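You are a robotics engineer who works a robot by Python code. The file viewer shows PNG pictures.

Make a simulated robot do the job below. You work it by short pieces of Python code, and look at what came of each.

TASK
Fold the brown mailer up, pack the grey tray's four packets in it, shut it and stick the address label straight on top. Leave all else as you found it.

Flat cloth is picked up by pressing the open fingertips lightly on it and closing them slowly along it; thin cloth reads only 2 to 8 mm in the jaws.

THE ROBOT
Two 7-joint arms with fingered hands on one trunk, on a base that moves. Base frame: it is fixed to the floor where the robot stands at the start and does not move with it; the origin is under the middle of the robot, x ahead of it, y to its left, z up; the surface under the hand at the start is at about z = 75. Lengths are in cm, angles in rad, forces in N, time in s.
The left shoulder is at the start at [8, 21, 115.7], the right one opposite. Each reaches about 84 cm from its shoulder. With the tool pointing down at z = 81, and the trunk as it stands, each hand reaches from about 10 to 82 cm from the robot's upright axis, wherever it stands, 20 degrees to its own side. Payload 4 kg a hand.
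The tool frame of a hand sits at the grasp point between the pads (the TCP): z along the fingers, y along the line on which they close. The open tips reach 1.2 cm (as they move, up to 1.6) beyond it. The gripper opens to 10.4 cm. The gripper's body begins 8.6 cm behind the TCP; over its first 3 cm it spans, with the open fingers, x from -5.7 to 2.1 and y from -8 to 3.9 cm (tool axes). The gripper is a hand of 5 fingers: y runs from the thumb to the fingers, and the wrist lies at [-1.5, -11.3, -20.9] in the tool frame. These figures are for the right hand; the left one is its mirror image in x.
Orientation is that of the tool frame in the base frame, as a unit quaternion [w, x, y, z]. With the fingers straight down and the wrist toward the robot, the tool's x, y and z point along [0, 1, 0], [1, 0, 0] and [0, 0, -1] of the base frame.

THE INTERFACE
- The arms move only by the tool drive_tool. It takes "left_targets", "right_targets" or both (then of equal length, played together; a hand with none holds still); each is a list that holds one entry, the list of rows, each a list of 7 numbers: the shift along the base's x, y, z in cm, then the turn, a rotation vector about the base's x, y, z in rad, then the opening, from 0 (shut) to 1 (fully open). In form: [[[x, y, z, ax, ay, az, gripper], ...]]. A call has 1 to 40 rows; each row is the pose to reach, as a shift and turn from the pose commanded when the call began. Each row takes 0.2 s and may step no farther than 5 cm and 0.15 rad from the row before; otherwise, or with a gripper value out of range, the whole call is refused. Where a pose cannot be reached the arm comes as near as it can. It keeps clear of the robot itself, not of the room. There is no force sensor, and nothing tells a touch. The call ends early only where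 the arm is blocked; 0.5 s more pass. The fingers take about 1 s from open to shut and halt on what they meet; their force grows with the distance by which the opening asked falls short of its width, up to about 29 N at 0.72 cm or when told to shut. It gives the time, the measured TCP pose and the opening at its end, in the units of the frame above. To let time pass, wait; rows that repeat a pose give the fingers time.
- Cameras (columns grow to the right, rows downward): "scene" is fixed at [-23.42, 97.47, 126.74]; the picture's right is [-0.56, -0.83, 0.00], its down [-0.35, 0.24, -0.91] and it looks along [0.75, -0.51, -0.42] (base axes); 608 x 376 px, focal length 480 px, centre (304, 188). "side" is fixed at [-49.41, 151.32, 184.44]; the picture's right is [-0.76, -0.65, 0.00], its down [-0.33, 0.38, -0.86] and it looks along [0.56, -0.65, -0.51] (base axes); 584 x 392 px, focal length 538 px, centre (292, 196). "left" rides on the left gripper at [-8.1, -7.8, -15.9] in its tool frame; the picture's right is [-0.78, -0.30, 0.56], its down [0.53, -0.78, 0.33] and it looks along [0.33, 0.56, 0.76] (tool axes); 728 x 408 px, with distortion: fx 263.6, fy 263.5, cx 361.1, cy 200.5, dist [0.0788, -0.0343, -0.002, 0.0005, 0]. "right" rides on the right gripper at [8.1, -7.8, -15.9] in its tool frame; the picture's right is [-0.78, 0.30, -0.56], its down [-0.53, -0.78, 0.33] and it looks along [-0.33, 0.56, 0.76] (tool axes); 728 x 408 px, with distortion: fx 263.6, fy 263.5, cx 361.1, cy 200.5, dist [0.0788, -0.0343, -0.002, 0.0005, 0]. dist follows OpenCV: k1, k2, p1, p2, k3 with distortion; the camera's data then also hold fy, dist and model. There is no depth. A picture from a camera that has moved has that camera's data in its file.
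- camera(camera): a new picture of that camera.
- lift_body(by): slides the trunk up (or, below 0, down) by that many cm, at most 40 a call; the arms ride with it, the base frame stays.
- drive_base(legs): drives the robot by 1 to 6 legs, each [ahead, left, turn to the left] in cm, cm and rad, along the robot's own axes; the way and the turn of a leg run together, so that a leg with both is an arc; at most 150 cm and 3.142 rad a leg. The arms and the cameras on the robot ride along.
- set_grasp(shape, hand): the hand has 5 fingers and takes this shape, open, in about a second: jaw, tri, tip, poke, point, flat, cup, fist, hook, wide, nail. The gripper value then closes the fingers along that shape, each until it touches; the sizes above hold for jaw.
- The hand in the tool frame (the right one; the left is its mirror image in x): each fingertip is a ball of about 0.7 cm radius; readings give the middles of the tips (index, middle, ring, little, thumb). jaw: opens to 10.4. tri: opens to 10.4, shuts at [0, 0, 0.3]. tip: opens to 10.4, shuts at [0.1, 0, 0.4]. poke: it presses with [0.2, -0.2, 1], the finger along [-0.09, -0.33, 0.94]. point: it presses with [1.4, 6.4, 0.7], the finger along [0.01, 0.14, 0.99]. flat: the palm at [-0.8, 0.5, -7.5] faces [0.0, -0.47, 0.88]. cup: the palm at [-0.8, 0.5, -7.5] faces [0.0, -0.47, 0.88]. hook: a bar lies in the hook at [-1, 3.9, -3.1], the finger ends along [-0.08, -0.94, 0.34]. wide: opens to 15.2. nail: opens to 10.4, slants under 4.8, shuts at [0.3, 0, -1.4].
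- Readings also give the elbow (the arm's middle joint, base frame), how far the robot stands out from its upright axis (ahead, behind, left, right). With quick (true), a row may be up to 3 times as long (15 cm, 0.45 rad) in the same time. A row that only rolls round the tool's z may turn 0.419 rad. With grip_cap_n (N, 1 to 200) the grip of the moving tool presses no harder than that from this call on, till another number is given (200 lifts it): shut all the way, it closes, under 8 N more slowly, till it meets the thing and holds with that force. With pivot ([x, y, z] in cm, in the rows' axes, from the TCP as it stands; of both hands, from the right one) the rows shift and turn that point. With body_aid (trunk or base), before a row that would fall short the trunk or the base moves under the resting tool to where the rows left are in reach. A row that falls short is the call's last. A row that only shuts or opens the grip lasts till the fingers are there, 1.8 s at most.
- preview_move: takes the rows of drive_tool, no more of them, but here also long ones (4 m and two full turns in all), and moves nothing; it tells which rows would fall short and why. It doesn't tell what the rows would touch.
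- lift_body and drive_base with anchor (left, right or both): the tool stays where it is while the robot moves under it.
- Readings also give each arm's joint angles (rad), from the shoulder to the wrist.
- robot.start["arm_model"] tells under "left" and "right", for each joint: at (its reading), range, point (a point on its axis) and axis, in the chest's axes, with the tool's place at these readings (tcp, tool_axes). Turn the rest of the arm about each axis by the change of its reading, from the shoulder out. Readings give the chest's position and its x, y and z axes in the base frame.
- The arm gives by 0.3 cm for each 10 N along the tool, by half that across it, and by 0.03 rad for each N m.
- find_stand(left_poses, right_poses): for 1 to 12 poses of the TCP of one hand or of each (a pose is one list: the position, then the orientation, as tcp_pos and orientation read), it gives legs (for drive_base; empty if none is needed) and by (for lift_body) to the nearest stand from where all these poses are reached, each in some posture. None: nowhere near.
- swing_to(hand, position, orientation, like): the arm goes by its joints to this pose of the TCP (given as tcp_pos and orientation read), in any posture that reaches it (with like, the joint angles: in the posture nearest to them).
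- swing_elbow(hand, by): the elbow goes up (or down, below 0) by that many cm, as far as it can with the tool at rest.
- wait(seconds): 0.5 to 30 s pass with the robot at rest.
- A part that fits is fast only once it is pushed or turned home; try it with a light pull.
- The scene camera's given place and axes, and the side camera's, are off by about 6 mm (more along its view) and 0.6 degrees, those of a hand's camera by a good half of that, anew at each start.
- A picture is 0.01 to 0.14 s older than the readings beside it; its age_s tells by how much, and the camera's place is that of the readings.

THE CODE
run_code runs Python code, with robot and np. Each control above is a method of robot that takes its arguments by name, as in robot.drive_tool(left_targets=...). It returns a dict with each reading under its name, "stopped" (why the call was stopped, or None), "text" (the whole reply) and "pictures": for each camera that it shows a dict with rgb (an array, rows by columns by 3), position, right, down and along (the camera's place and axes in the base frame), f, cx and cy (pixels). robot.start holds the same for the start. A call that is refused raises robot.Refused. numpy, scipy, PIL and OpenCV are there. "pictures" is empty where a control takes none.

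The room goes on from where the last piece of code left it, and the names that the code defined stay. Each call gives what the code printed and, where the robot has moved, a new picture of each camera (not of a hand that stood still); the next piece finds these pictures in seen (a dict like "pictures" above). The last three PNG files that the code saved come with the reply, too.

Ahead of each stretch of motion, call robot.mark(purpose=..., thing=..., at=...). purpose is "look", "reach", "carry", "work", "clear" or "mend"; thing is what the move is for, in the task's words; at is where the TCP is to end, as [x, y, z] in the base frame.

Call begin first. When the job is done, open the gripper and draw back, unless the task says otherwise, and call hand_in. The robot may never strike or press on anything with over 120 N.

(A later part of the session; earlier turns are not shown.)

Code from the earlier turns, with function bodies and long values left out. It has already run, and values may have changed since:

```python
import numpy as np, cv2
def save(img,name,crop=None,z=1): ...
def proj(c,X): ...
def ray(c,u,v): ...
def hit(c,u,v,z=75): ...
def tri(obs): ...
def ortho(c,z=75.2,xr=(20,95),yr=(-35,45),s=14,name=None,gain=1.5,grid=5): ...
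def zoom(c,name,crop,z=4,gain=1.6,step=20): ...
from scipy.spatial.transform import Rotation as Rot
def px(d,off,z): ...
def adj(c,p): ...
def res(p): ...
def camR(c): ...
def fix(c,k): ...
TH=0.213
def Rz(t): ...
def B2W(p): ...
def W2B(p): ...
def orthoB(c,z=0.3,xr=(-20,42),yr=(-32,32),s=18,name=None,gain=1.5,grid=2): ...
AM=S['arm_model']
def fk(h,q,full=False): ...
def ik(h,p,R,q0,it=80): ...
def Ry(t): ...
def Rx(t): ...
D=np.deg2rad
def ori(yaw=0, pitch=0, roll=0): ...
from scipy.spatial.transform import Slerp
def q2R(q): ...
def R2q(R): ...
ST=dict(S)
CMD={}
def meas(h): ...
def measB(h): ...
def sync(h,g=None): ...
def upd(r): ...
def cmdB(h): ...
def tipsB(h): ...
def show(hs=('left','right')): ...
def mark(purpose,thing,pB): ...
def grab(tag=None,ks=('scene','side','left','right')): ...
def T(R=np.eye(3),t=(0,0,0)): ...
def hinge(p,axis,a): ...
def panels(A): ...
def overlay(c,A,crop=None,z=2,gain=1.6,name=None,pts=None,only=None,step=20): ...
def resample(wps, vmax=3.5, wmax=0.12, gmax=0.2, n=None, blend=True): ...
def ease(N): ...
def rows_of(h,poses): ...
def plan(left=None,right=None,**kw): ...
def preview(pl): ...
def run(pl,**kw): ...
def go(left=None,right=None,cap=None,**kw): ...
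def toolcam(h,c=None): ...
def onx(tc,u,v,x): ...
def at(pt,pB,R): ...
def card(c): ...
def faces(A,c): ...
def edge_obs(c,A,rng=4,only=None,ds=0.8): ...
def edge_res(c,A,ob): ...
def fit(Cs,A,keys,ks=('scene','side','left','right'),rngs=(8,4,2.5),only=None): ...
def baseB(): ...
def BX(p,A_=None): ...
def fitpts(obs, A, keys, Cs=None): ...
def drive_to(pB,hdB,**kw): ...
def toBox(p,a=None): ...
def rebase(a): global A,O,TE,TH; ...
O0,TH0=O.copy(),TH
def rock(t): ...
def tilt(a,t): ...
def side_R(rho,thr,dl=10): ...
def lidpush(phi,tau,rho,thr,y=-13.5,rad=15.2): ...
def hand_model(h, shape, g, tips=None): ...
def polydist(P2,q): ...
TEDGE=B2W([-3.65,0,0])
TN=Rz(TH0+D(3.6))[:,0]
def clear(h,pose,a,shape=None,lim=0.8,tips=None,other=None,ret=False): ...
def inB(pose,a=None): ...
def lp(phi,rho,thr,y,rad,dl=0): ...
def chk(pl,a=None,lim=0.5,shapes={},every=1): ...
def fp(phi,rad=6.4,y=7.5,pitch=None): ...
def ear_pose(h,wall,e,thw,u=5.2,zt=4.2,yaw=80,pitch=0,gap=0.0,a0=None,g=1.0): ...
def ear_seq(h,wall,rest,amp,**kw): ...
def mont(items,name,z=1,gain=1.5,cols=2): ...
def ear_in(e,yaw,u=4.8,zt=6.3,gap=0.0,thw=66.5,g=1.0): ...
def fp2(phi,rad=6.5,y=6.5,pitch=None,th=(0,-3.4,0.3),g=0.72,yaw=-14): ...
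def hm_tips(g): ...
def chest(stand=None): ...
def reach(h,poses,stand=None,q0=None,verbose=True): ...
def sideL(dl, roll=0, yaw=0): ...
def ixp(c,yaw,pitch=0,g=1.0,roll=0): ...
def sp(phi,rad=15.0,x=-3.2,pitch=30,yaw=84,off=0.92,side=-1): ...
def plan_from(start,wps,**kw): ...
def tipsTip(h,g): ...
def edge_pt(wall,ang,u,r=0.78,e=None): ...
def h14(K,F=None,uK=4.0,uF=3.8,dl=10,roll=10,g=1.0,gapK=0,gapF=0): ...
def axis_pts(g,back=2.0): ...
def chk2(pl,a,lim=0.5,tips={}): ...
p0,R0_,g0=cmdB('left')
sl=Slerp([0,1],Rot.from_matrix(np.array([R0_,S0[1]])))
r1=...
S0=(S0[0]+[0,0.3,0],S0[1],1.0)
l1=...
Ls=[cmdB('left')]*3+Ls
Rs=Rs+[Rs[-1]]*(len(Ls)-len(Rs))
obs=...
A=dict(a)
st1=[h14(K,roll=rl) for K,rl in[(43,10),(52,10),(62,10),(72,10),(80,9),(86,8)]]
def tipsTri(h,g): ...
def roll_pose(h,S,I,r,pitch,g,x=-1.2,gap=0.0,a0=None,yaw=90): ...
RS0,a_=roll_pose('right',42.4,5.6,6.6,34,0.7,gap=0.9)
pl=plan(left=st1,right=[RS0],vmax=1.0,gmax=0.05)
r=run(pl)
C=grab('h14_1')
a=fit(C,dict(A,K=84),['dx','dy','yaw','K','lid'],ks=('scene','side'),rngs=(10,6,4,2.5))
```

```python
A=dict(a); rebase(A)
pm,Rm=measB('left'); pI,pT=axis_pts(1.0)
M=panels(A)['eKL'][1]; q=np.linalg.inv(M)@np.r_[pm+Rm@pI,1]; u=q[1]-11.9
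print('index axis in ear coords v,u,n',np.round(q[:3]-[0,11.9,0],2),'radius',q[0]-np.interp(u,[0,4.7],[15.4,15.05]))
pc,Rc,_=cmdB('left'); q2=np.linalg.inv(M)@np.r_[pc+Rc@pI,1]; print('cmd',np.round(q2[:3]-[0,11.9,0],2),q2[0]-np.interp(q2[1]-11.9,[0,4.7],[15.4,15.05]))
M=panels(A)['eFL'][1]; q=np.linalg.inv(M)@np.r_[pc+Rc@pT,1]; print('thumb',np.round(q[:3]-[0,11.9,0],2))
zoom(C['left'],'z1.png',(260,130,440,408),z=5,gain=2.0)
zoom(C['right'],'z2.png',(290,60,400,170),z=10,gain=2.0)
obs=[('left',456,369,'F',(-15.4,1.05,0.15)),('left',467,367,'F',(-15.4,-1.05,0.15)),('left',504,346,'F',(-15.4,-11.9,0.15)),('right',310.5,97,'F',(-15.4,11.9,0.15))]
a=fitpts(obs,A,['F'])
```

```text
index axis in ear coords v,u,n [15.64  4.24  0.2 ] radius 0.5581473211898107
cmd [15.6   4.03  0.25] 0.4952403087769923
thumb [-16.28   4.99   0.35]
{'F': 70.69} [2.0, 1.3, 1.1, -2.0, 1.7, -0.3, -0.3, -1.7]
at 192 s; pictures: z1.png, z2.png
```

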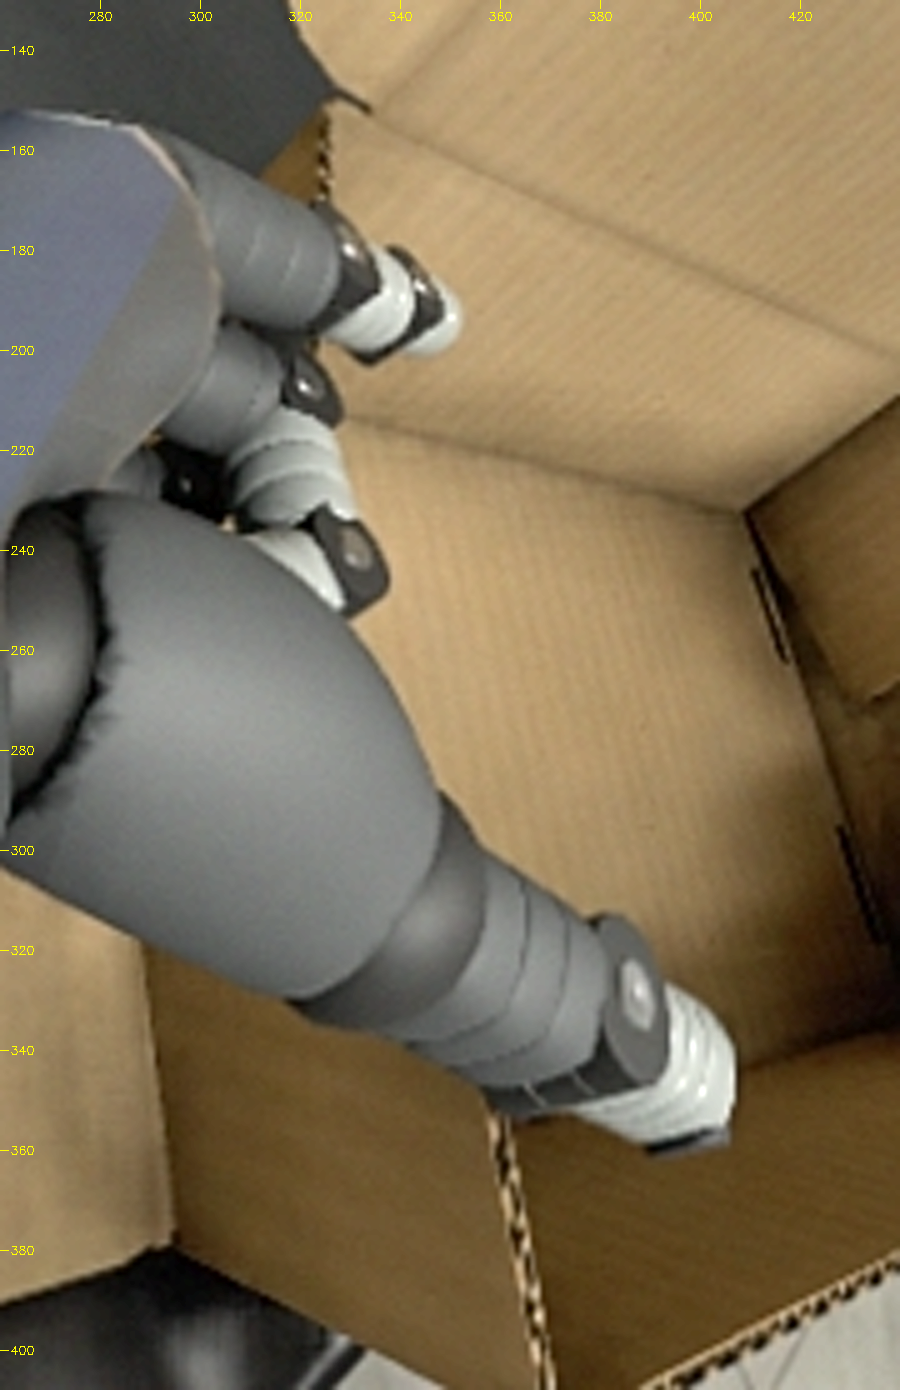

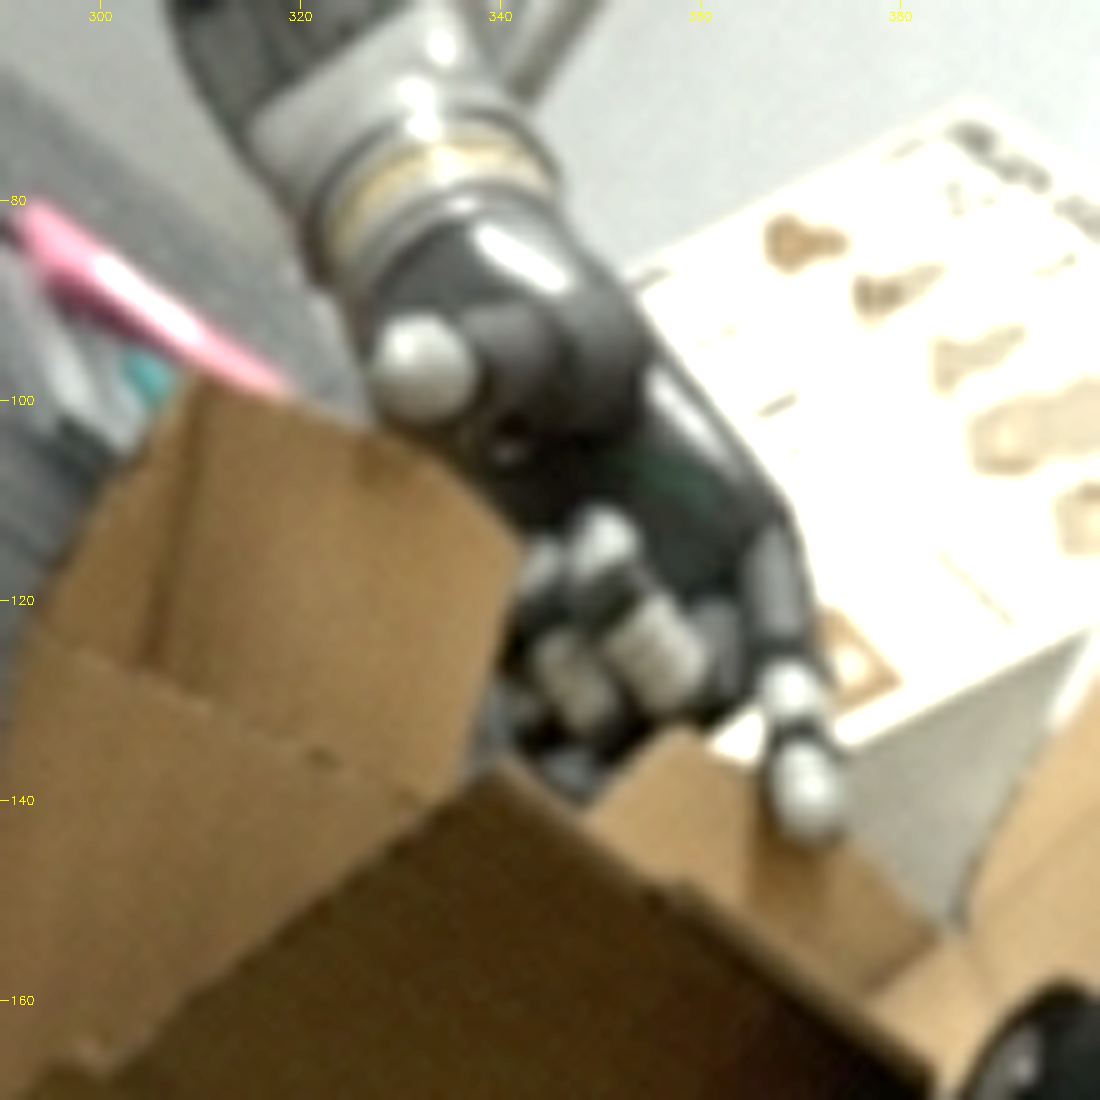

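```python
A['F']=70.7
st2=[h14(84,None,gapK=-0.28,roll=7),h14(86.5,71,uF=3.9,gapK=-0.28,gapF=0.05),h14(86.5,76,uF=3.9,gapK=-0.28,gapF=-0.03),h14(86.5,81,uF=3.9,gapK=-0.28,gapF=-0.05),h14(86.5,86,uF=3.9,gapK=-0.28,gapF=-0.05)]
for ps in st2: print(np.round(ps[0],2),round(ps[2],2),[np.round(ps[0]+ps[1]@q_,2).tolist() for q_ in axis_pts(ps[2])])
print(np.round(cmdB('left')[0],2))
pl=plan(left=st2,vmax=0.6,wmax=0.05,gmax=0.07); print(len(pl['left']))
mark('work','mailer front wall',st2[-1][0]); r=run(pl); show(['left'])
C=grab('h14_2')
a=fit(C,dict(A,K=86,F=85),['dx','dy','yaw','K','lid'],ks=('scene','side'),rngs=(6,4,2.5))
overlay(C['left'],a,z=2,name='o_left.png'); overlay(C['right'],a,crop=(260,60,440,250),z=6,name='o_right.png')
```

```text
[-1.44 11.09  8.61] 1.0 [[4.65, 12.8, 8.42], [-6.43, 12.87, 9.54]]
[-1.77 11.09  8.31] 0.99 [[4.29, 12.8, 8.28], [-6.75, 12.87, 9.1]]
[-1.4  11.13  8.22] 0.87 [[4.29, 12.8, 8.28], [-5.95, 12.87, 8.92]]
[-1.04 11.17  8.12] 0.76 [[4.29, 12.8, 8.28], [-5.2, 12.88, 8.72]]
[-0.71 11.19  7.98] 0.66 [[4.29, 12.8, 8.28], [-4.51, 12.88, 8.47]]
[-1.03 11.17  8.89]
8
left tip tcpB [-0.85 11.31  8.23] err [-0.14  0.12  0.25] rot err [ 0.003 -0.003 -0.002] w 6.64
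   tips tool [[0.02, 3.86, 0.43], [0.98, -0.45, -4.76], [2.45, -0.71, -5.61], [3.67, -0.81, -6.3], [-0.19, -4.1, 0.2]]
   tips B [[3.0, 10.88, 7.95], [-1.3, 16.17, 8.13], [-1.61, 17.27, 6.85], [-1.76, 18.16, 5.77], [-4.94, 11.09, 8.58]]
   q [0.822, 0.475, -0.817, 0.867, 1.806, -1.408, -0.394] elbowB [-37.1  18.   19.3]
base [-41.8 -16.3] 0.339 chest z 121.78 t 194.6
{'dx': -0.19, 'dy': 0.0, 'yaw': 0.61, 'K': 58.73, 'lid': 22.52} {'scene': (101, 0.36), 'side': (148, 0.31)}
at 195 s; pictures: scene, left, side, o_left.png, o_right.png
```

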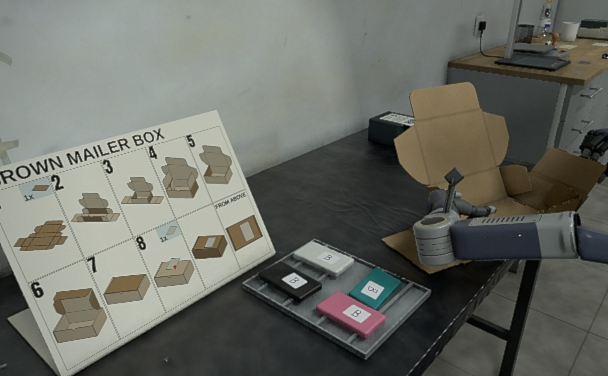

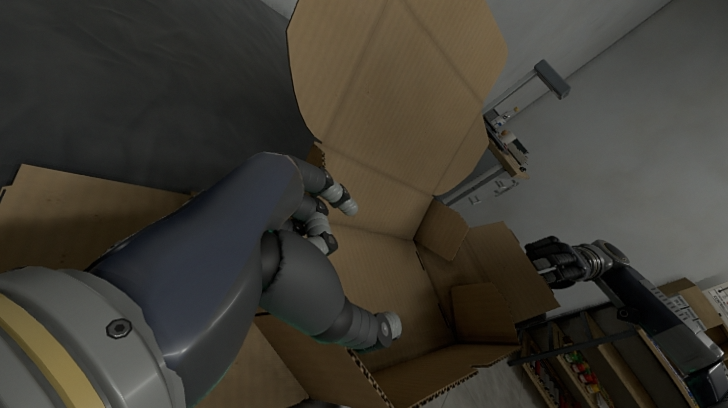

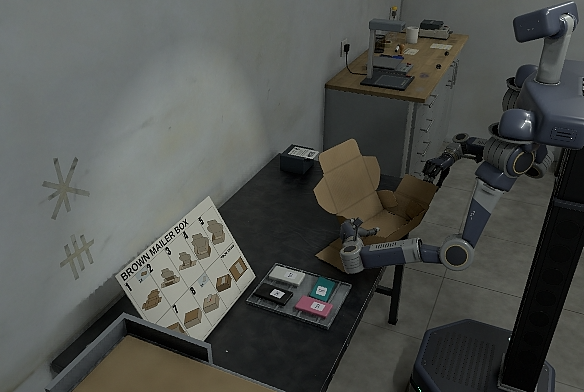

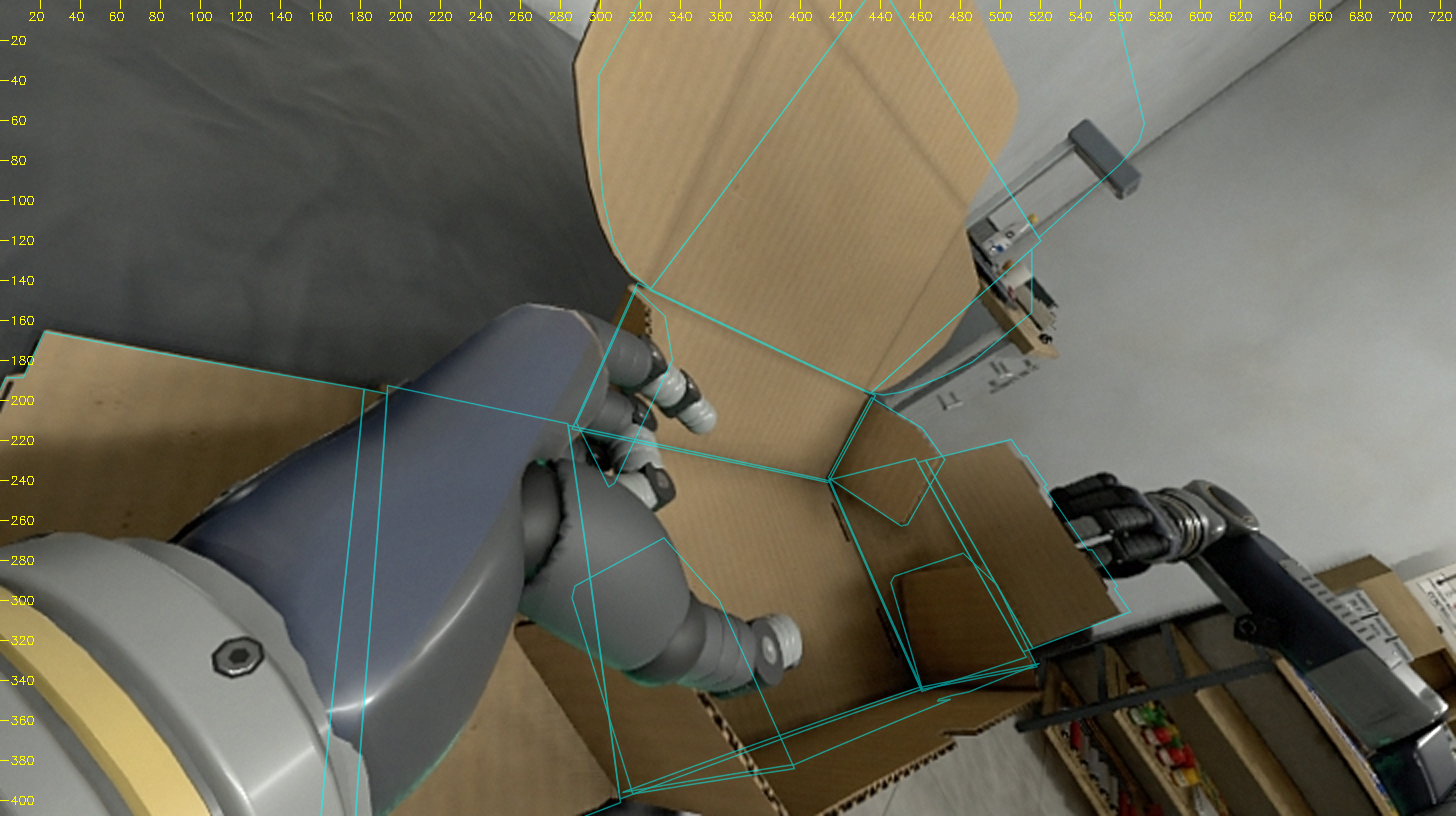

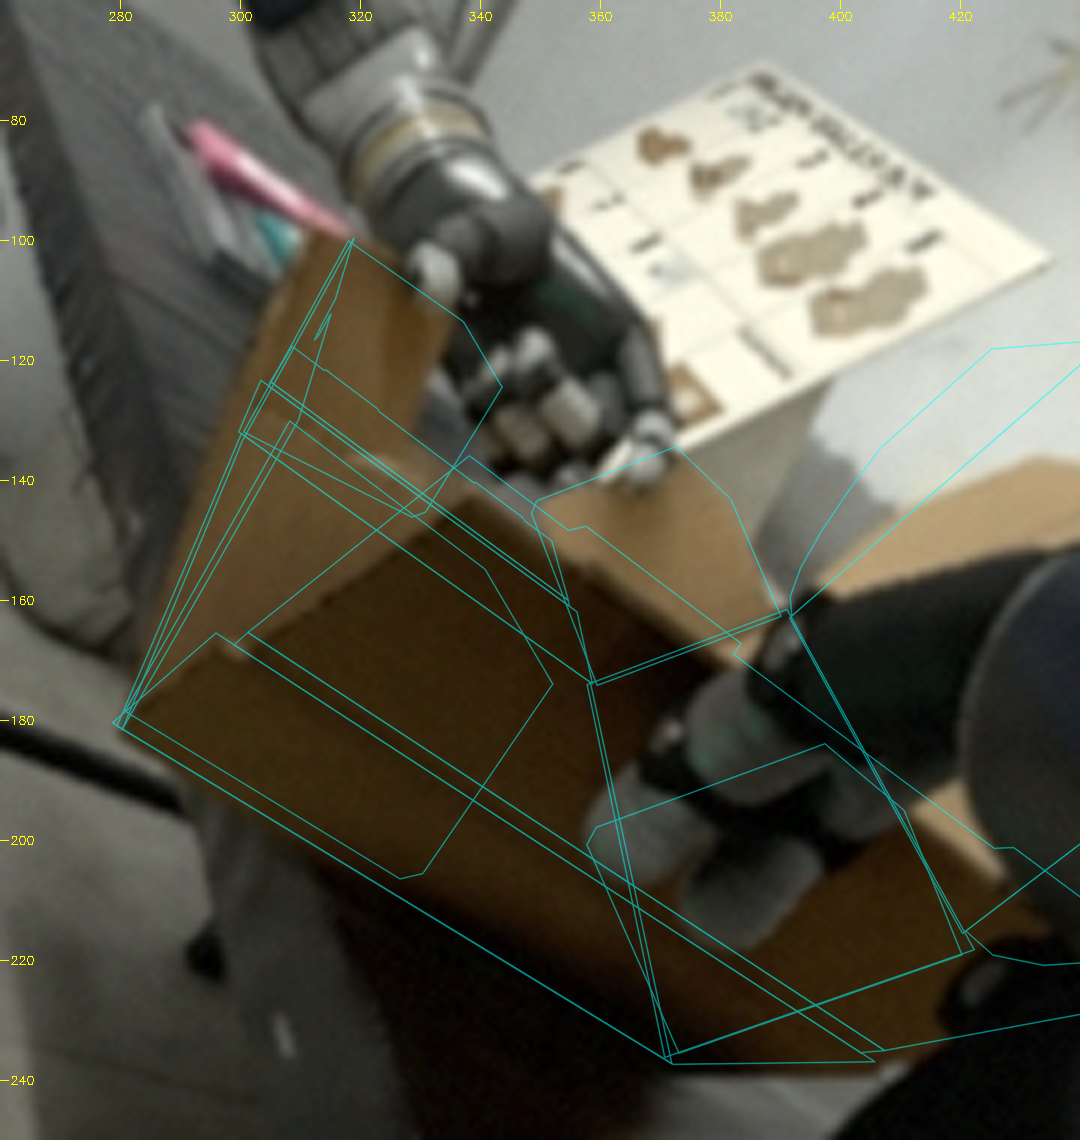

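```python
a=fit(C,dict(A,K=57,lid=3,F=78,eFL=50,eKL=65),['dx','dy','yaw','K','lid'],ks=('scene','side'),rngs=(6,4,2.5))
A=dict(a)
def two_tip(h,pI,pT,z0,tipsf=None):
    tipsf=tipsf or tipsTip
    pI=np.array(pI,float); pT=np.array(pT,float); d=pI-pT; L=np.linalg.norm(d); y=d/L
    z=np.array(z0,float); z=z-(z@y)*y; z/=np.linalg.norm(z); R=np.c_[np.cross(y,z),y,z]
    g=(L/2-0.7)/5.17; tp=np.array(tipsf(h,g))
    return (at((tp[0]+tp[4])/2,(pI+pT)/2,R),R,float(g))
def Ppose(K,gap=0.0,v=4.6,pin=(2.6,15.6,1.0),yi=10.4,z0=None):
    u=np.array([np.cos(D(K)),0,np.sin(D(K))]); n=np.array([u[2],0,-u[0]])
    pI=np.array([7.7,yi,0.15])+u*v+n*(0.87+gap)
    if z0 is None: z0=-0.62*u+np.array([0,-0.78,0])-0.08*n
    return inB(two_tip('left',pI,pin,z0))
for K,gap in[(50,0.8),(50,0),(62,0),(74,0),(86,0)]:
    ps=Ppose(K,gap); a_=dict(A,K=K,F=70.5,eFL=65,eKL=68)
    print(K,np.round(ps[0],1),round(ps[2],2),np.round(ps[1][:,2],2),'wrist',np.round(ps[0]+ps[1]@[1.5,-11.3,-20.9],0),clear('left',ps,a_,tips=tipsTip('left',ps[2]),lim=1.0))
reach('left',[Ppose(K) for K in(50,68,86)])
```

```text
{'dx': -0.17, 'dy': -0.03, 'yaw': 0.69, 'K': 58.65, 'lid': 3.61} {'scene': (169, 0.21), 'side': (225, 0.27)}
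50 [ 7.  13.3  1.9] 0.91 [-0.38 -0.83 -0.41] wrist [ 6. 36.  7.] ltP-table:-0.4 ltM-table:-0.4 thT-SL:0.0 thT-table:0.3 thM-SL:0.4 palm-table:0.4 ltT-table:0.4
50 [ 6.7 13.3  2.2] 0.87 [-0.38 -0.83 -0.41] wrist [ 6. 37.  7.] ltP-table:0.0 ltM-table:0.0 thT-SL:0.0 ixT-K:0.0 ixM-K:0.0 ixM-eKL:0.2 thT-table:0.3
62 [ 6.4 13.3  2.5] 0.83 [-0.33 -0.8  -0.5 ] wrist [ 5. 36.  9.] thT-SL:0.0 ixT-K:0.0 ixM-K:0.1 ixM-eKL:0.3 thT-table:0.3 ixP-flL:0.4 ixM-flL:0.4
74 [ 5.9 13.3  2.8] 0.78 [-0.27 -0.76 -0.59] wrist [ 4. 36. 10.] thT-SL:0.0 ixT-K:0.0 ixM-K:0.2 ixP-flL:0.2 thT-table:0.3 ixM-eKL:0.5 ixM-flL:0.6
86 [ 5.5 13.2  3. ] 0.73 [-0.2  -0.72 -0.66] wrist [ 3. 35. 11.] thT-SL:0.0 ixT-K:0.0 ixP-flL:0.1 ixM-K:0.3 thT-table:0.3 thT-eKL:0.7 thM-SL:0.7
l [ 6.7 13.3  2.2] err 5.65 q [ 0.28  0.93 -0.78  0.06  1.94 -1.53 -1.11] margin 0.03@4 elbow [-23.  21.  28.]
l [ 6.2 13.3  2.7] err 4.01 q [ 0.28  0.95 -0.77  0.06  1.91 -1.55 -1.3 ] margin 0.03@4 elbow [-23.  21.  28.]
l [ 5.5 13.2  3. ] err 2.31 q [ 0.28  0.95 -0.76  0.06  1.9  -1.56 -1.5 ] margin 0.03@4 elbow [-23.  21.  28.]
at 195 s; pictures: none, as the robot has not moved
```

```python
def rc_pose(S,I,r,xm,pT,z0=(0.15,0.1,-1),h='right',a0=None,gap=0.0,F=None):
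    s=1 if h=='left' else -1; n='L' if s>0 else 'R'
    a_=dict(a0 or A); a_['S'+n]=S; a_['I'+n]=I
    if F is not None: a_['F']=F
    M=panels(a_)['I'+n][1]; c=(M@[xm,s*(20.75+r),0,1])[:3]; nr=-M[:3,2]; pT=BX(pT,a_); z0=Rz(D(a_.get('yaw',0)))@np.array(z0,float)
    for d in np.arange(3,0.5,-0.03):
        pM=c+nr*d; dd=pM-pT; L=np.linalg.norm(dd); y=dd/L; z=z0-(z0@y)*y; z/=np.linalg.norm(z); R=np.c_[np.cross(y,z),y,z]
        g=float(np.clip((L/2-0.7)/5.15,0,1)); tp=np.array(tipsTri(h,g)); p=at((tp[0]+tp[1])/2,pM,R)
        o=clear(h,(p,R,g),a_,lim=gap+1e-6,tips=tp,ret=True)
        if any(k[1]=='I'+n and k[0][:2] in('ix','md') for k in o): break
    return (p,R,g),a_
Ah=dict(A,K=86,F=70.5,eFL=65,eKL=70,eFR=90,eKR=90)
def keyframes(Ah):
    KF=[roll_pose('right',S,I,r_,pt,g,x=x,a0=Ah,yaw=yw) for S,I,r_,pt,g,x,yw in[(45,5,6.6,34,0.7,-1.5,90),(62,5,6.6,34,0.72,-2,88),(78,6,6.6,34,0.76,-2.6,82),(90,12,6.4,36,0.82,-3.2,72),(90,33,6.0,36,0.92,-3.6,52)]]
    KF+=[rc_pose(90,I,r_,xm,pT,a0=Ah,F=F) for I,r_,xm,pT,F in[(55,5.5,-3.8,(-12,-11.3,6.3),70.5),(62,5.5,-3.6,(-10.7,-10.3,6),70.5),(72,5.4,-3,(-8.7,-10.3,6),88),(95,5.3,-2.5,(-8.7,-10.3,5.5),88),(120,5.3,-2.5,(-8.7,-10.5,4.8),88),(122,5.3,-2.5,(-8.7,-11.9,4.7),88),(125,5.3,-2.5,(-8.25,-12.85,4.6),86),(128,5.3,-2.5,(-7,-13.05,4.5),82),(150,5,-3,(-5.2,-13,4),82),(172,4.6,-3,(-3.4,-13,3.7),84)]]
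    return KF
KF=keyframes(Ah)
for ps,a_ in KF: print(a_['SR'],a_['IR'],np.round(ps[0],1),round(ps[2],2),'y',np.round(ps[1][:,1],2),clear('right',ps,a_,tips=tipsTri('right',ps[2]),lim=0.7))
```

```text
45 5 [ -1.4 -27.4   8.3] 0.7 y [-0.01  0.83  0.56] ixM-IR:-0.0 mdM-IR:0.0 ixT-IR:0.6 mdT-IR:0.6
62 5 [ -2.  -23.6  11.2] 0.72 y [0.02 0.83 0.56] ixM-IR:-0.0 mdM-IR:0.0 ixT-IR:0.2 mdT-IR:0.2
78 6 [ -3.1 -19.6  12.7] 0.76 y [0.11 0.82 0.56] ixT-IR:-0.0 ixM-IR:0.1 mdT-IR:0.2 mdM-IR:0.4
90 12 [ -4.5 -15.8  12.6] 0.82 y [0.24 0.77 0.59] ixT-IR:-0.0 mdT-IR:0.5 ixM-IR:0.5
90 33 [ -6.4 -13.4  11.5] 0.92 y [0.49 0.64 0.59] ixT-IR:-0.0
90 55 [-8.1 -9.8  9.8] 0.93 y [0.74 0.31 0.6 ] ixT-IR:-0.0
90 62 [-7.4 -9.1  9.4] 0.82 y [0.71 0.3  0.63] ixT-IR:-0.0 thM-F:0.1 thT-F:0.1 thP-F:0.4 mdT-IR:0.7
90 72 [-6.1 -8.8  8.9] 0.69 y [0.67 0.41 0.62] ixT-IR:-0.0 thT-F:0.0 thM-F:0.3 mdT-IR:0.4 thP-F:0.6
90 95 [-5.8 -8.4  7.5] 0.66 y [0.75 0.51 0.42] mdT-IR:-0.0 thT-F:0.0 ixT-IR:0.1 thM-F:0.2 thP-F:0.3
90 120 [-5.8 -8.5  6.1] 0.62 y [0.79 0.55 0.25] mdT-IR:-0.0 thP-F:0.0 thT-F:0.1 thM-F:0.1 thP-eFR:0.6
90 122 [-5.7 -9.3  6. ] 0.69 y [0.72 0.66 0.22] thP-F:-0.1 mdT-IR:-0.0 thM-F:0.0 thP-eFR:0.1 thT-F:0.1 thM-eFR:0.2 thP-SR:0.2
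90 125 [-5.5 -9.8  5.8] 0.71 y [0.65 0.74 0.19] thP-SR:-0.1 thP-eFR:-0.1 thM-SR:-0.0 mdT-IR:-0.0 thP-F:-0.0 thM-eFR:0.0 thT-SR:0.1
90 128 [-4.9 -9.9  5.6] 0.64 y [0.55 0.81 0.18] thP-SR:-0.1 thM-SR:-0.0 mdT-IR:-0.0 thT-SR:0.0 thP-eFR:0.1 thP-rR:0.2 thM-eFR:0.2
90 150 [ -4.2 -10.6   4.6] 0.4 y [0.39 0.92 0.07] rgM-IR:-0.1 thP-SR:-0.1 mdT-IR:-0.0 thM-SR:-0.0 thT-SR:-0.0 rgM-rR:0.1 thP-eFR:0.2
90 172 [ -3.3 -11.5   4.1] 0.17 y [ 0.11  0.99 -0.02] rgM-IR:-0.0 mdT-IR:-0.0 thT-SR:-0.0 rgM-rR:0.0 thM-SR:0.1 thP-SR:0.2 ixT-IR:0.2
at 195 s; pictures: none, as the robot has not moved
```

```python
PL=[Ppose(K,pin=(2.4,15.2,1.0)) for K in(55,70,86)]
PR=[k[0] for k in KF]
qR=[0.5,0.1,-0.5,1.6,0.9,-1.5,-1.3]; qL=[0.3,0.7,-0.76,0.8,1.7,-1.4,-1.1]
res_=[]
for x in(-42,-38):
  for y in(-16,-11,-6):
    for hd in(0.15,0.34):
      for z in(121.8,116,112):
        st=(x,y,hd,z); oL=reach('left',PL,st,qL,False); oR=reach('right',PR[::2],st,qR,False)
        eL=max(o[1] for o in oL); eR=max(o[1] for o in oR); mL=min(o[2] for o in oL); mR=min(o[2] for o in oR)
        res_.append((min(mL,mR) if max(eL,eR)<0.1 else -max(eL,eR),st,round(mL,2),round(mR,2),round(-(B2W([x,y,0])-TEDGE)@TN,1)))
for r_ in sorted(res_,key=lambda t:-t[0])[:14]: print(r_)
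print([r_ for r_ in res_ if r_[1][:3]==(-42,-16,0.34)])
```

```text
(np.float64(0.04172102732492977), (-38, -11, 0.15, 112), np.float64(0.34), np.float64(0.04), np.float64(33.2))
(np.float64(0.04069546778334332), (-38, -16, 0.15, 112), np.float64(0.25), np.float64(0.04), np.float64(34.8))
(np.float64(0.039720230332703554), (-42, -11, 0.15, 112), np.float64(0.37), np.float64(0.04), np.float64(36.9))
(np.float64(0.03583417004480305), (-42, -11, 0.15, 116), np.float64(0.26), np.float64(0.04), np.float64(36.9))
(np.float64(0.0306875149484509), (-38, -11, 0.34, 112), np.float64(0.39), np.float64(0.03), np.float64(33.2))
(np.float64(0.030000000000000027), (-42, -16, 0.15, 112), np.float64(0.23), np.float64(0.03), np.float64(38.6))
(np.float64(0.030000000000000027), (-42, -11, 0.34, 112), np.float64(0.13), np.float64(0.03), np.float64(36.9))
(np.float64(0.030000000000000027), (-42, -6, 0.15, 116), np.float64(0.47), np.float64(0.03), np.float64(35.2))
(np.float64(0.030000000000000027), (-42, -6, 0.15, 112), np.float64(0.47), np.float64(0.03), np.float64(35.2))
(np.float64(0.030000000000000027), (-38, -16, 0.34, 112), np.float64(0.25), np.float64(0.03), np.float64(34.8))
(np.float64(0.030000000000000027), (-38, -11, 0.15, 121.8), np.float64(0.09), np.float64(0.03), np.float64(33.2))
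(np.float64(-0.3508282538704668), (-42, -6, 0.15, 121.8), np.float64(0.03), np.float64(0.03), np.float64(35.2))
(np.float64(-0.7315297440784423), (-38, -16, 0.34, 116), np.float64(0.03), np.float64(0.03), np.float64(34.8))
(np.float64(-0.8031064344546844), (-42, -16, 0.15, 116), np.float64(0.03), np.float64(0.03), np.float64(38.6))
[(np.float64(-4.616310148610321), (-42, -16, 0.34, 121.8), np.float64(0.03), np.float64(0.03), np.float64(38.6)), (np.float64(-9.24436081632052), (-42, -16, 0.34, 116), np.float64(0.03), np.float64(0.03), np.float64(38.6)), (np.float64(-1.242301949294795), (-42, -16, 0.34, 112), np.float64(0.03), np.float64(0.03), np.float64(38.6))]
at 195 s; pictures: none, as the robot has not moved
```

```python
def ik2(h,p,R,q0,it=60):
    q=np.array(q0,float); rg=np.array(AM[h]['range']); lo=rg[:,0]+.02; hi=rg[:,1]-.02; mid=rg.mean(1); hw=(rg[:,1]-rg[:,0])/2
    for k in range(it):
        P_,Rt,pts,axs=fk(h,q,True)
        e=np.r_[p-P_,20*Rot.from_matrix(R@Rt.T).as_rotvec()]
        J=np.vstack([np.cross(axs,P_-pts).T,20*axs.T]); Jp=J.T@np.linalg.inv(J@J.T+0.5*np.eye(6))
        x=(q-mid)/hw; gr=-x**5/hw*0.8*(k<it-8)
        dq=Jp@e+(np.eye(7)-Jp@J)@gr
        dq*=min(1,0.25/max(1e-9,np.abs(dq).max())); q=np.clip(q+dq,lo,hi)
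    P_,Rt,pts,axs=fk(h,q,True); e=np.r_[p-P_,20*Rot.from_matrix(R@Rt.T).as_rotvec()]
    return q,np.linalg.norm(e),pts[3]
def reach2(h,poses,stand=None,q0=None,verbose=True,it=40):
    cp,Rc=chest(stand); q=np.array(ST[h+'_joint angles'] if q0 is None else q0); out=[]; rg=np.array(AM[h]['range'])
    for p,R,g in poses:
        q,e,el=ik2(h,Rc.T@(B2W(p)-cp),Rc.T@Rz(TH)@R,q,it); m=np.minimum(q-rg[:,0],rg[:,1]-q); out.append((q,e,m.min()))
        if verbose: print(h[0],np.round(p,1),'err %.2f'%e,'q',np.round(q,2),'margin %.2f@%d'%(m.min(),m.argmin()+1),'elbow',np.round(W2B(Rc@el+cp),0))
    return out
reach2('right',PR[::2],None); print(); reach2('right',PR[::2],(-42,-10,0.15,116),qR)
res_=[]
for x in(-48,-43):
  for y in(-16,-9,-2):
    for hd in(-0.05,0.15,0.34):
      for z in(121.8,115):
        st=(x,y,hd,z); oL=reach2('left',PL[::2],st,qL,False); oR=reach2('right',[PR[i] for i in(0,3,6,9,14)],st,qR,False)
        eL=max(o[1] for o in oL); eR=max(o[1] for o in oR); mL=min(o[2] for o in oL); mR=min(o[2] for o in oR)
        res_.append((round(float(min(mL,mR) if max(eL,eR)<0.1 else -max(eL,eR)),2),st,round(float(mL),2),round(float(mR),2)))
for r_ in sorted(res_,key=lambda t:-t[0])[:12]: print(r_)
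```

```text
r [ -1.4 -27.4   8.3] err 0.00 q [-1.19 -0.59  1.43  1.49  1.83 -1.51 -1.7 ] margin 0.50@6 elbow [-30. -50.  22.]
r [ -3.1 -19.6  12.7] err 0.00 q [-0.85 -0.46  1.11  1.85  1.62 -1.32 -1.42] margin 0.68@6 elbow [-34. -46.  20.]
r [ -6.4 -13.4  11.5] err 0.00 q [-0.19 -0.72  0.1   2.09  1.36 -0.48 -1.41] margin 0.44@2 elbow [-45. -44.  25.]
r [-7.4 -9.1  9.4] err 0.00 q [-0.33 -0.6  -0.44  1.9   1.42  0.65 -1.48] margin 0.55@2 elbow [-41. -46.  23.]
r [-5.8 -8.4  7.5] err 0.00 q [-0.95 -0.48  0.09  2.    2.32  0.74 -2.11] margin 0.54@5 elbow [-31. -49.  21.]
r [-5.7 -9.3  6. ] err 0.30 q [-1.34 -0.47  0.5   2.03  2.84  0.88 -2.48] margin 0.02@5 elbow [-26. -49.  21.]
r [-4.9 -9.9  5.6] err 6.98 q [-1.83 -0.76  0.81  2.03  2.84  0.82 -2.41] margin 0.02@5 elbow [-16. -52.  26.]
r [ -3.3 -11.5   4.1] err 28.95 q [-1.85 -1.01  1.04  2.21  2.84  1.01 -2.98] margin 0.02@1 elbow [-13. -56.  32.]

r [ -1.4 -27.4   8.3] err 0.00 q [ 1.52  0.58 -1.26  1.45  1.8  -1.73 -1.56] margin 0.28@6 elbow [-29. -46.  16.]
r [ -3.1 -19.6  12.7] err 0.00 q [ 1.32  0.16 -0.84  1.83  1.43 -1.83 -1.27] margin 0.18@6 elbow [-31. -33.  11.]
r [ -6.4 -13.4  11.5] err 0.00 q [ 0.46 -0.54 -0.09  2.22  1.16 -1.21 -1.32] margin 0.34@4 elbow [-47. -25.  16.]
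r [-7.4 -9.1  9.4] err 0.00 q [ 0.19 -0.88 -0.47  2.15  0.95 -0.07 -1.3 ] margin 0.28@2 elbow [-55. -30.  23.]
r [-5.8 -8.4  7.5] err 0.00 q [ 0.29 -0.63 -0.52  2.21  0.19 -0.64 -0.56] margin 0.36@4 elbow [-50. -28.  18.]
r [-5.7 -9.3  6. ] err 0.00 q [ 0.22 -0.38 -0.49  2.19  0.15 -1.04 -0.46] margin 0.37@4 elbow [-43. -29.  14.]
r [-4.9 -9.9  5.6] err 0.00 q [ 0.12 -0.24 -0.3   2.14  0.39 -1.21 -0.7 ] margin 0.43@4 elbow [-40. -30.  12.]
r [ -3.3 -11.5   4.1] err 0.00 q [ 0.14  0.05 -0.29  1.95  0.53 -1.6  -1.08] margin 0.41@6 elbow [-31. -30.  11.]
(0.29, (-48, -2, -0.05, 115), 0.51, 0.29)
(0.19, (-43, -16, -0.05, 115), 0.2, 0.19)
(0.12, (-48, -2, 0.15, 115), 0.12, 0.27)
(0.08, (-43, -9, -0.05, 115), 0.4, 0.08)
(-2.49, (-43, -9, -0.05, 121.8), 0.02, 0.02)
(-5.44, (-48, -9, -0.05, 115), 0.19, 0.02)
(-6.02, (-43, -9, 0.15, 115), 0.36, 0.02)
(-6.86, (-48, -2, -0.05, 121.8), 0.02, 0.26)
(-9.2, (-43, -16, 0.15, 115), 0.02, 0.24)
(-11.8, (-43, -2, -0.05, 121.8), 0.44, 0.02)
(-12.0, (-43, -2, -0.05, 115), 0.52, 0.02)
(-12.13, (-48, -9, 0.15, 115), 0.02, 0.36)
at 195 s; pictures: none, as the robot has not moved
```

```python
def keyframes(Ah):
    KF=[roll_pose('right',S,I,r_,pt,g,x=x,a0=Ah,yaw=yw) for S,I,r_,pt,g,x,yw in[(45,5,6.6,34,0.7,-1.5,90),(62,5,6.6,34,0.72,-1.8,88),(78,6,6.6,33,0.76,-2.2,82),(90,12,6.6,32,0.82,-2.4,72),(90,35,6.4,29,0.92,-2.5,54)]]
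    KF+=[rc_pose(90,I,r_,xm,pT,a0=Ah,F=F,z0=(0.05,0.1,-1)) for I,r_,xm,pT,F in[(58,5.9,-2.6,(-11.6,-11.6,8.0),70.5),(70,5.8,-2.3,(-10.95,-10.7,6.6),70.5),(78,5.8,-2.2,(-8.7,-10.7,6.4),88),(97,5.7,-2.2,(-8.7,-10.7,5.7),88),(120,5.5,-2.4,(-8.7,-10.8,4.8),88),(122,5.5,-2.4,(-8.7,-11.9,4.7),88),(125,5.4,-2.4,(-8.25,-12.85,4.6),86),(128,5.3,-2.5,(-7,-13.05,4.5),82),(150,5,-3,(-5.2,-13,4),82),(172,4.6,-3,(-3.4,-13,3.7),84)]]
    return KF
KF=keyframes(Ah); PR=[k[0] for k in KF]
for ps,a_ in KF[3:10]: print(a_['SR'],a_['IR'],np.round(ps[0],1),round(ps[2],2),'y',np.round(ps[1][:,1],2),clear('right',ps,a_,tips=tipsTri('right',ps[2]),lim=0.7))
res_=[]
for x in(-47,-43):
  for y in(-14,-8,-2):
    for hd in(-0.1,0.05,0.2):
      for z in(118,113):
        st=(x,y,hd,z); oL=reach2('left',PL[::2],st,qL,False); oR=reach2('right',[PR[i] for i in(0,3,4,5,7,9,12,14)],st,qR,False,it=25)
        eL=max(o[1] for o in oL); eR=max(o[1] for o in oR); mL=min(o[2] for o in oL); mR=min(o[2] for o in oR)
        res_.append((round(float(min(mL,mR) if max(eL,eR)<0.1 else -max(eL,eR)),2),st,round(float(mL),2),round(float(mR),2),'q6max',round(float(max(o[0][5] for o in oR)),2)))
for r_ in sorted(res_,key=lambda t:-t[0])[:14]: print(r_)
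```

```text
90 12 [ -3.7 -15.9  13.1] 0.82 y [0.25 0.81 0.53] ixT-IR:-0.0 ixM-IR:0.4 mdT-IR:0.5
90 35 [ -5.4 -13.3  12.3] 0.92 y [0.51 0.71 0.48] ixT-IR:-0.0
90 58 [-7.3 -9.7 10.7] 0.93 y [0.81 0.39 0.44] ixT-IR:-0.0
90 70 [-6.8 -8.8  9.4] 0.91 y [0.8  0.39 0.46] ixT-IR:-0.0 thM-F:0.0 thT-F:0.1 mdT-IR:0.4 thM-eFR:0.6 thP-F:0.7
90 78 [-5.7 -8.6  8.8] 0.74 y [0.72 0.51 0.48] ixT-IR:-0.0 thT-F:0.0 thM-F:0.1 mdT-IR:0.2 thP-F:0.3 thM-eFR:0.6 thP-eFR:0.6
90 97 [-5.6 -8.4  7.6] 0.71 y [0.74 0.57 0.35] mdT-IR:-0.0 thP-F:-0.0 thM-F:0.0 thT-F:0.0 ixT-IR:0.2 thP-eFR:0.4 thM-eFR:0.5
90 120 [-5.7 -8.6  6.1] 0.65 y [0.77 0.59 0.23] thP-F:-0.1 mdT-IR:-0.0 thM-F:-0.0 thT-F:0.1 thP-eFR:0.3 thM-eFR:0.5 thP-SR:0.6
(0.33, (-47, -8, -0.1, 113), 0.4, 0.33, 'q6max', -0.95)
(0.31, (-43, -8, -0.1, 118), 0.39, 0.31, 'q6max', -0.75)
(0.29, (-43, -14, -0.1, 113), 0.29, 0.38, 'q6max', -0.82)
(0.28, (-47, -8, 0.05, 113), 0.34, 0.28, 'q6max', -0.94)
(0.28, (-43, -14, 0.05, 113), 0.3, 0.28, 'q6max', -0.78)
(0.28, (-43, -8, -0.1, 113), 0.41, 0.28, 'q6max', -0.72)
(0.24, (-47, -2, -0.1, 113), 0.52, 0.24, 'q6max', -1.1)
(0.24, (-43, -2, -0.1, 118), 0.5, 0.24, 'q6max', -0.93)
(0.22, (-47, -2, -0.1, 118), 0.47, 0.22, 'q6max', -0.98)
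(0.22, (-43, -8, 0.05, 118), 0.35, 0.22, 'q6max', -0.67)
(0.21, (-47, -2, 0.05, 113), 0.53, 0.21, 'q6max', -1.11)
(0.21, (-43, -2, -0.1, 113), 0.51, 0.21, 'q6max', -0.42)
(0.2, (-47, -2, 0.05, 118), 0.23, 0.2, 'q6max', -0.96)
(0.19, (-43, -8, 0.05, 113), 0.44, 0.19, 'q6max', -0.84)
at 195 s; pictures: none, as the robot has not moved
```

```python
mark('mend','mailer back wall',cmdB('left')[0])
keep={h:list(CMD[h]) for h in CMD}
r=drive_to([-44,-8],-0.03,anchor='both'); print(r['text'][:200])
r=upd(robot.lift_body(by=-7,anchor='both')); print(r['text'][:100])
for h in CMD: sync(h)
show()
for h in CMD: print(h,np.round(CMD[h][0]-keep[h][0],2))
C=grab('stand2')
a=fit(C,A,['dx','dy','yaw','K','lid'],ks=('scene','side'),rngs=(6,4,2.5))
```

```text
clock: 197.7
left_tcp_pos: [30.67, 19.46, 83.1]
left_orientation: [0.424, 0.548, 0.537, -0.481]
left_gripper_width: 7.07
left_shape: tip
left_fingertips: [[-0.05, 4.21, 0.37], [0.96, -0.4, -4.68], [2.
clock: 199.3
left_tcp_pos: [30.68, 19.43, 83.2]
left_orientation: [0.424, 0.548, 0.537, -0.481]
left
left tip tcpB [-0.88 11.23  8.2 ] err [0. 0. 0.] rot err [0. 0. 0.] w 7.07
   tips tool [[-0.05, 4.21, 0.37], [0.96, -0.4, -4.68], [2.45, -0.71, -5.61], [3.63, -0.87, -6.23], [0.0, -4.39, 0.23]]
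   tips B [[3.32, 10.87, 7.96], [-1.31, 16.0, 8.11], [-1.69, 17.18, 6.83], [-1.91, 18.0, 5.78], [-5.27, 10.99, 8.39]]
   q [1.248, 0.19, -0.75, 1.391, 1.531, -1.506, -0.098] elbowB [-37.4  15.6  10.3]
right tri tcpB [ -1.63 -28.6    7.16] err [0. 0. 0.] rot err [0. 0. 0.] w 7.07
   tips tool [[0.79, 4.38, 0.35], [-0.95, 4.37, 0.42], [-2.55, -0.66, -5.56], [-3.61, -0.82, -6.19], [0.05, -4.31, 0.25]]
   tips B [[-2.31, -24.75, 9.32], [-0.57, -24.77, 9.26], [0.82, -32.32, 11.4], [1.87, -32.84, 11.83], [-1.77, -32.03, 4.54]]
   q [-1.737, -0.73, 1.758, 1.377, 1.953, -1.56, -1.593] elbowB [-30.7 -50.5  17.5]
base [-43.3 -10.2] 0.078 chest z 114.81 t 199.3
left [-0.18  0.05  0.22]
right [ 0.04 -0.02  0.21]
{'dx': -0.15, 'dy': -0.04, 'yaw': 0.69, 'K': 56.23, 'lid': 3.73} {'scene': (204, 0.23), 'side': (238, 0.29)}
at 199 s; pictures: scene, side
```

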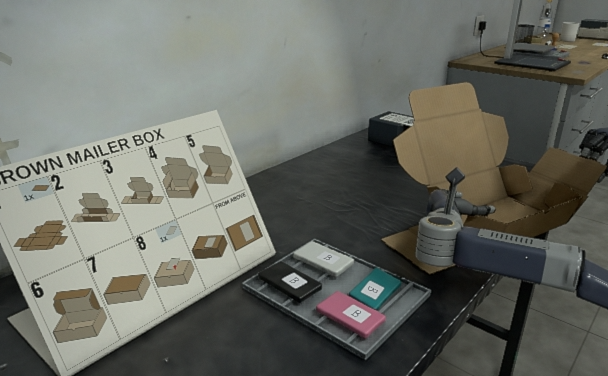

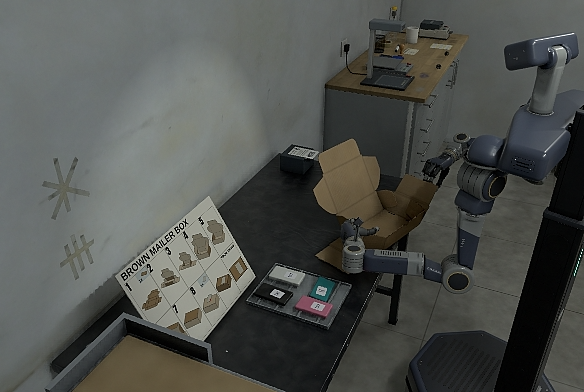

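```python
A=dict(a); rebase(A)
A.update(F=70.5,eFL=62,eKL=68)
def Pz(K): return (-np.interp(K,[52,86],[0.32,0.16]),-0.75,-np.interp(K,[52,86],[0.57,0.62]))
PIN=(2.2,15.0,1.0)
for K,gap in[(54,0.7),(54,0),(64,0),(75,0),(86,0)]:
    ps=Ppose(K,gap,pin=PIN,z0=Pz(K),v=4.5); a_=dict(A,K=K)
    print(K,np.round(ps[0],1),round(ps[2],2),np.round(ps[1][:,2],2),'wrist',np.round(ps[0]+ps[1]@[1.5,-11.3,-20.9],0),clear('left',ps,a_,tips=tipsTip('left',ps[2]),lim=1.0))
P0_=Ppose(54,0.7,pin=PIN,z0=Pz(54),v=4.5)
Pent=(P0_[0]-P0_[1][:,2]*4.6+[0,0,0.0],P0_[1],P0_[2])
p0,R0_,g0=cmdB('left'); sl=Slerp([0,1],Rot.from_matrix(np.array([R0_,P0_[1]])))
l1=[(p0+[0,1.5,1.8],R0_,0.75),(np.array([1.5,18.0,9.8]),sl(0.35).as_matrix(),0.85),(np.array([6.0,19.3,6.0]),sl(0.85).as_matrix(),P0_[2]),Pent]
pl=plan(left=l1,vmax=3.0); print(len(pl['left'])); chk2(pl,dict(A,K=55),0.8,{'left':tipsTip})
r=robot.preview_move(left_targets=[rows_of('left',pl['left']+[P0_]+[Ppose(K,pin=PIN,z0=Pz(K),v=4.5) for K in(64,75,86)])]); print(r['text'][:200])
reach('left',[Pent,P0_,Ppose(86,pin=PIN,z0=Pz(86),v=4.5)])
for q in[(-27,33.5),(0,33.5),(0,56),(-27,56)]: print(np.round(W2B(O0+Rz(TH0)@[q[0],q[1],0]),1),end=' ')
```

```text
54 [ 7.  12.9  2.1] 0.89 [-0.27 -0.78 -0.57] wrist [ 3. 35. 11.] thT-SL:0.0 thT-table:0.3 ixM-K:0.3 ixM-eKL:0.4 ixP-flL:0.5 ixM-flL:0.5 thM-SL:0.6
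54 [ 6.7 12.9  2.3] 0.85 [-0.26 -0.78 -0.56] wrist [ 3. 35. 10.] ixM-eKL:-0.2 ixM-K:-0.2 thT-SL:0.0 ixT-K:0.0 ixP-flL:0.1 ixM-flL:0.1 ixP-eKL:0.2
64 [ 6.4 12.9  2.6] 0.82 [-0.23 -0.78 -0.58] wrist [ 3. 35. 10.] ixM-K:-0.0 ixM-eKL:0.0 thT-SL:0.0 ixT-K:0.0 ixP-flL:0.1 ixM-flL:0.1 thT-table:0.3
75 [ 6.  12.9  2.8] 0.77 [-0.2  -0.77 -0.61] wrist [ 2. 35. 11.] thT-SL:0.0 ixT-K:0.0 ixP-flL:0.1 ixM-K:0.2 thT-table:0.3 ixM-eKL:0.4 ixM-flL:0.4
86 [ 5.6 12.9  3. ] 0.72 [-0.18 -0.75 -0.64] wrist [ 2. 35. 11.] thT-eKL:-0.0 thT-SL:0.0 ixT-K:0.0 ixP-flL:0.3 thT-table:0.3 ixM-K:0.3 thM-eKL:0.6
8
0  L[-0.6, 12.2, 9.2] ixM-eKL:0.5 thP-eFL:0.8
1  L[0.2, 14.6, 9.8] ixT-eKL:0.5 ixM-eKL:0.5
2  L[1.3, 16.8, 9.6] ixT-eKL:0.8
7  L[8.2, 16.5, 4.7] ixP-flL:0.5 ixM-flL:0.5
every row is in reach
left fingertips at the last pose, as now bent (base frame): [[39.9, 18.1, 79.3], [38.3, 24.8, 80.0], [39.3, 26.2, 79.5], [40.1, 27.1, 79.1], [33.8, 22.9, 75.9]]
l [ 8.2 16.5  4.7] err 0.01 q [ 0.76  0.84 -0.8   0.63  1.8  -1.52 -0.77] margin 0.49@6 elbow [-24.  28.  19.]
l [ 7.  12.9  2.1] err 0.01 q [ 0.77  0.73 -0.83  0.73  1.77 -1.45 -0.77] margin 0.56@6 elbow [-25.  27.  17.]
l [ 5.6 12.9  3. ] err 0.01 q [ 0.82  0.69 -0.8   0.8   1.8  -1.51 -1.04] margin 0.50@6 elbow [-27.  26.  16.]
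[-12.1  32.2   0. ] [14.  39.3  0. ] [ 8. 61.  0.] [-18.   53.9   0. ]
at 199 s; pictures: scene, side
```

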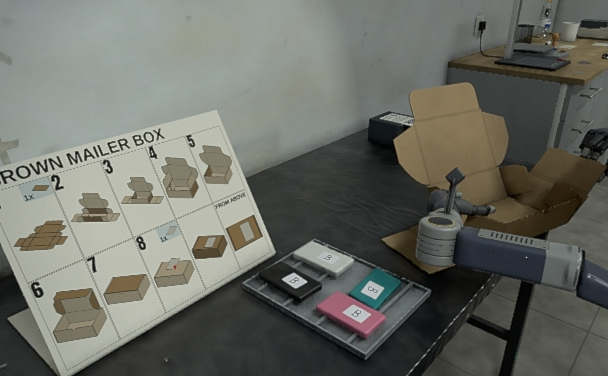

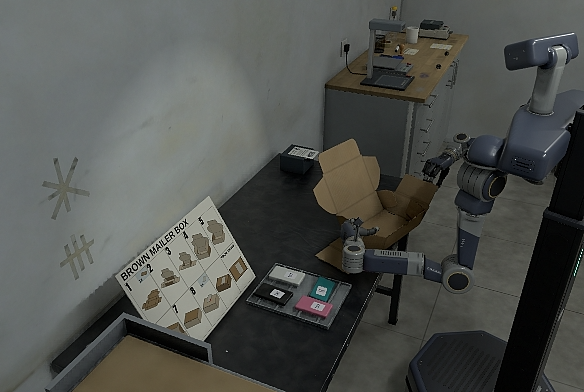

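```python
Pw=(np.array([5.6,19.0,5.6]),sl(0.9).as_matrix(),P0_[2])
pl=plan(left=l1[:2]+[Pw],vmax=3.0); chk2(pl,dict(A,K=43),0.5,{'left':tipsTip})
mark('mend','mailer back wall',P0_[0]); r=run(pl); show(['left'])
C=grab('P_wait')
a=fit(C,dict(A,K=50),['dx','dy','yaw','K','lid'],ks=('scene','side'),rngs=(8,6,4,2.5))
overlay(C['left'],a,z=2,name='o_left.png'); overlay(C['right'],a,crop=(260,60,440,250),z=6,name='o_right.png')
```

```text
left tip tcpB [ 5.66 18.98  5.44] err [ 0.06 -0.02 -0.16] rot err [-0.006  0.004 -0.002] w 9.45
   tips tool [[0.03, 5.31, 0.4], [0.96, -0.4, -4.68], [2.45, -0.71, -5.61], [3.63, -0.87, -6.23], [0.03, -5.42, 0.33]]
   tips B [[10.38, 16.6, 6.06], [6.82, 23.36, 7.03], [7.27, 24.88, 6.22], [7.68, 25.96, 5.53], [0.67, 20.84, 4.37]]
   q [0.86, 0.777, -0.71, 0.717, 1.714, -1.607, -0.707] elbowB [-25.8  28.3  17.6]
base [-43.3  -9.6] 0.066 chest z 115.02 t 201.0
{'dx': 0.01, 'dy': 0.01, 'yaw': 0.03, 'K': 56.57, 'lid': 3.32} {'scene': (163, 0.21), 'side': (248, 0.3)}
at 201 s; pictures: scene, left, side, o_left.png, o_right.png
```

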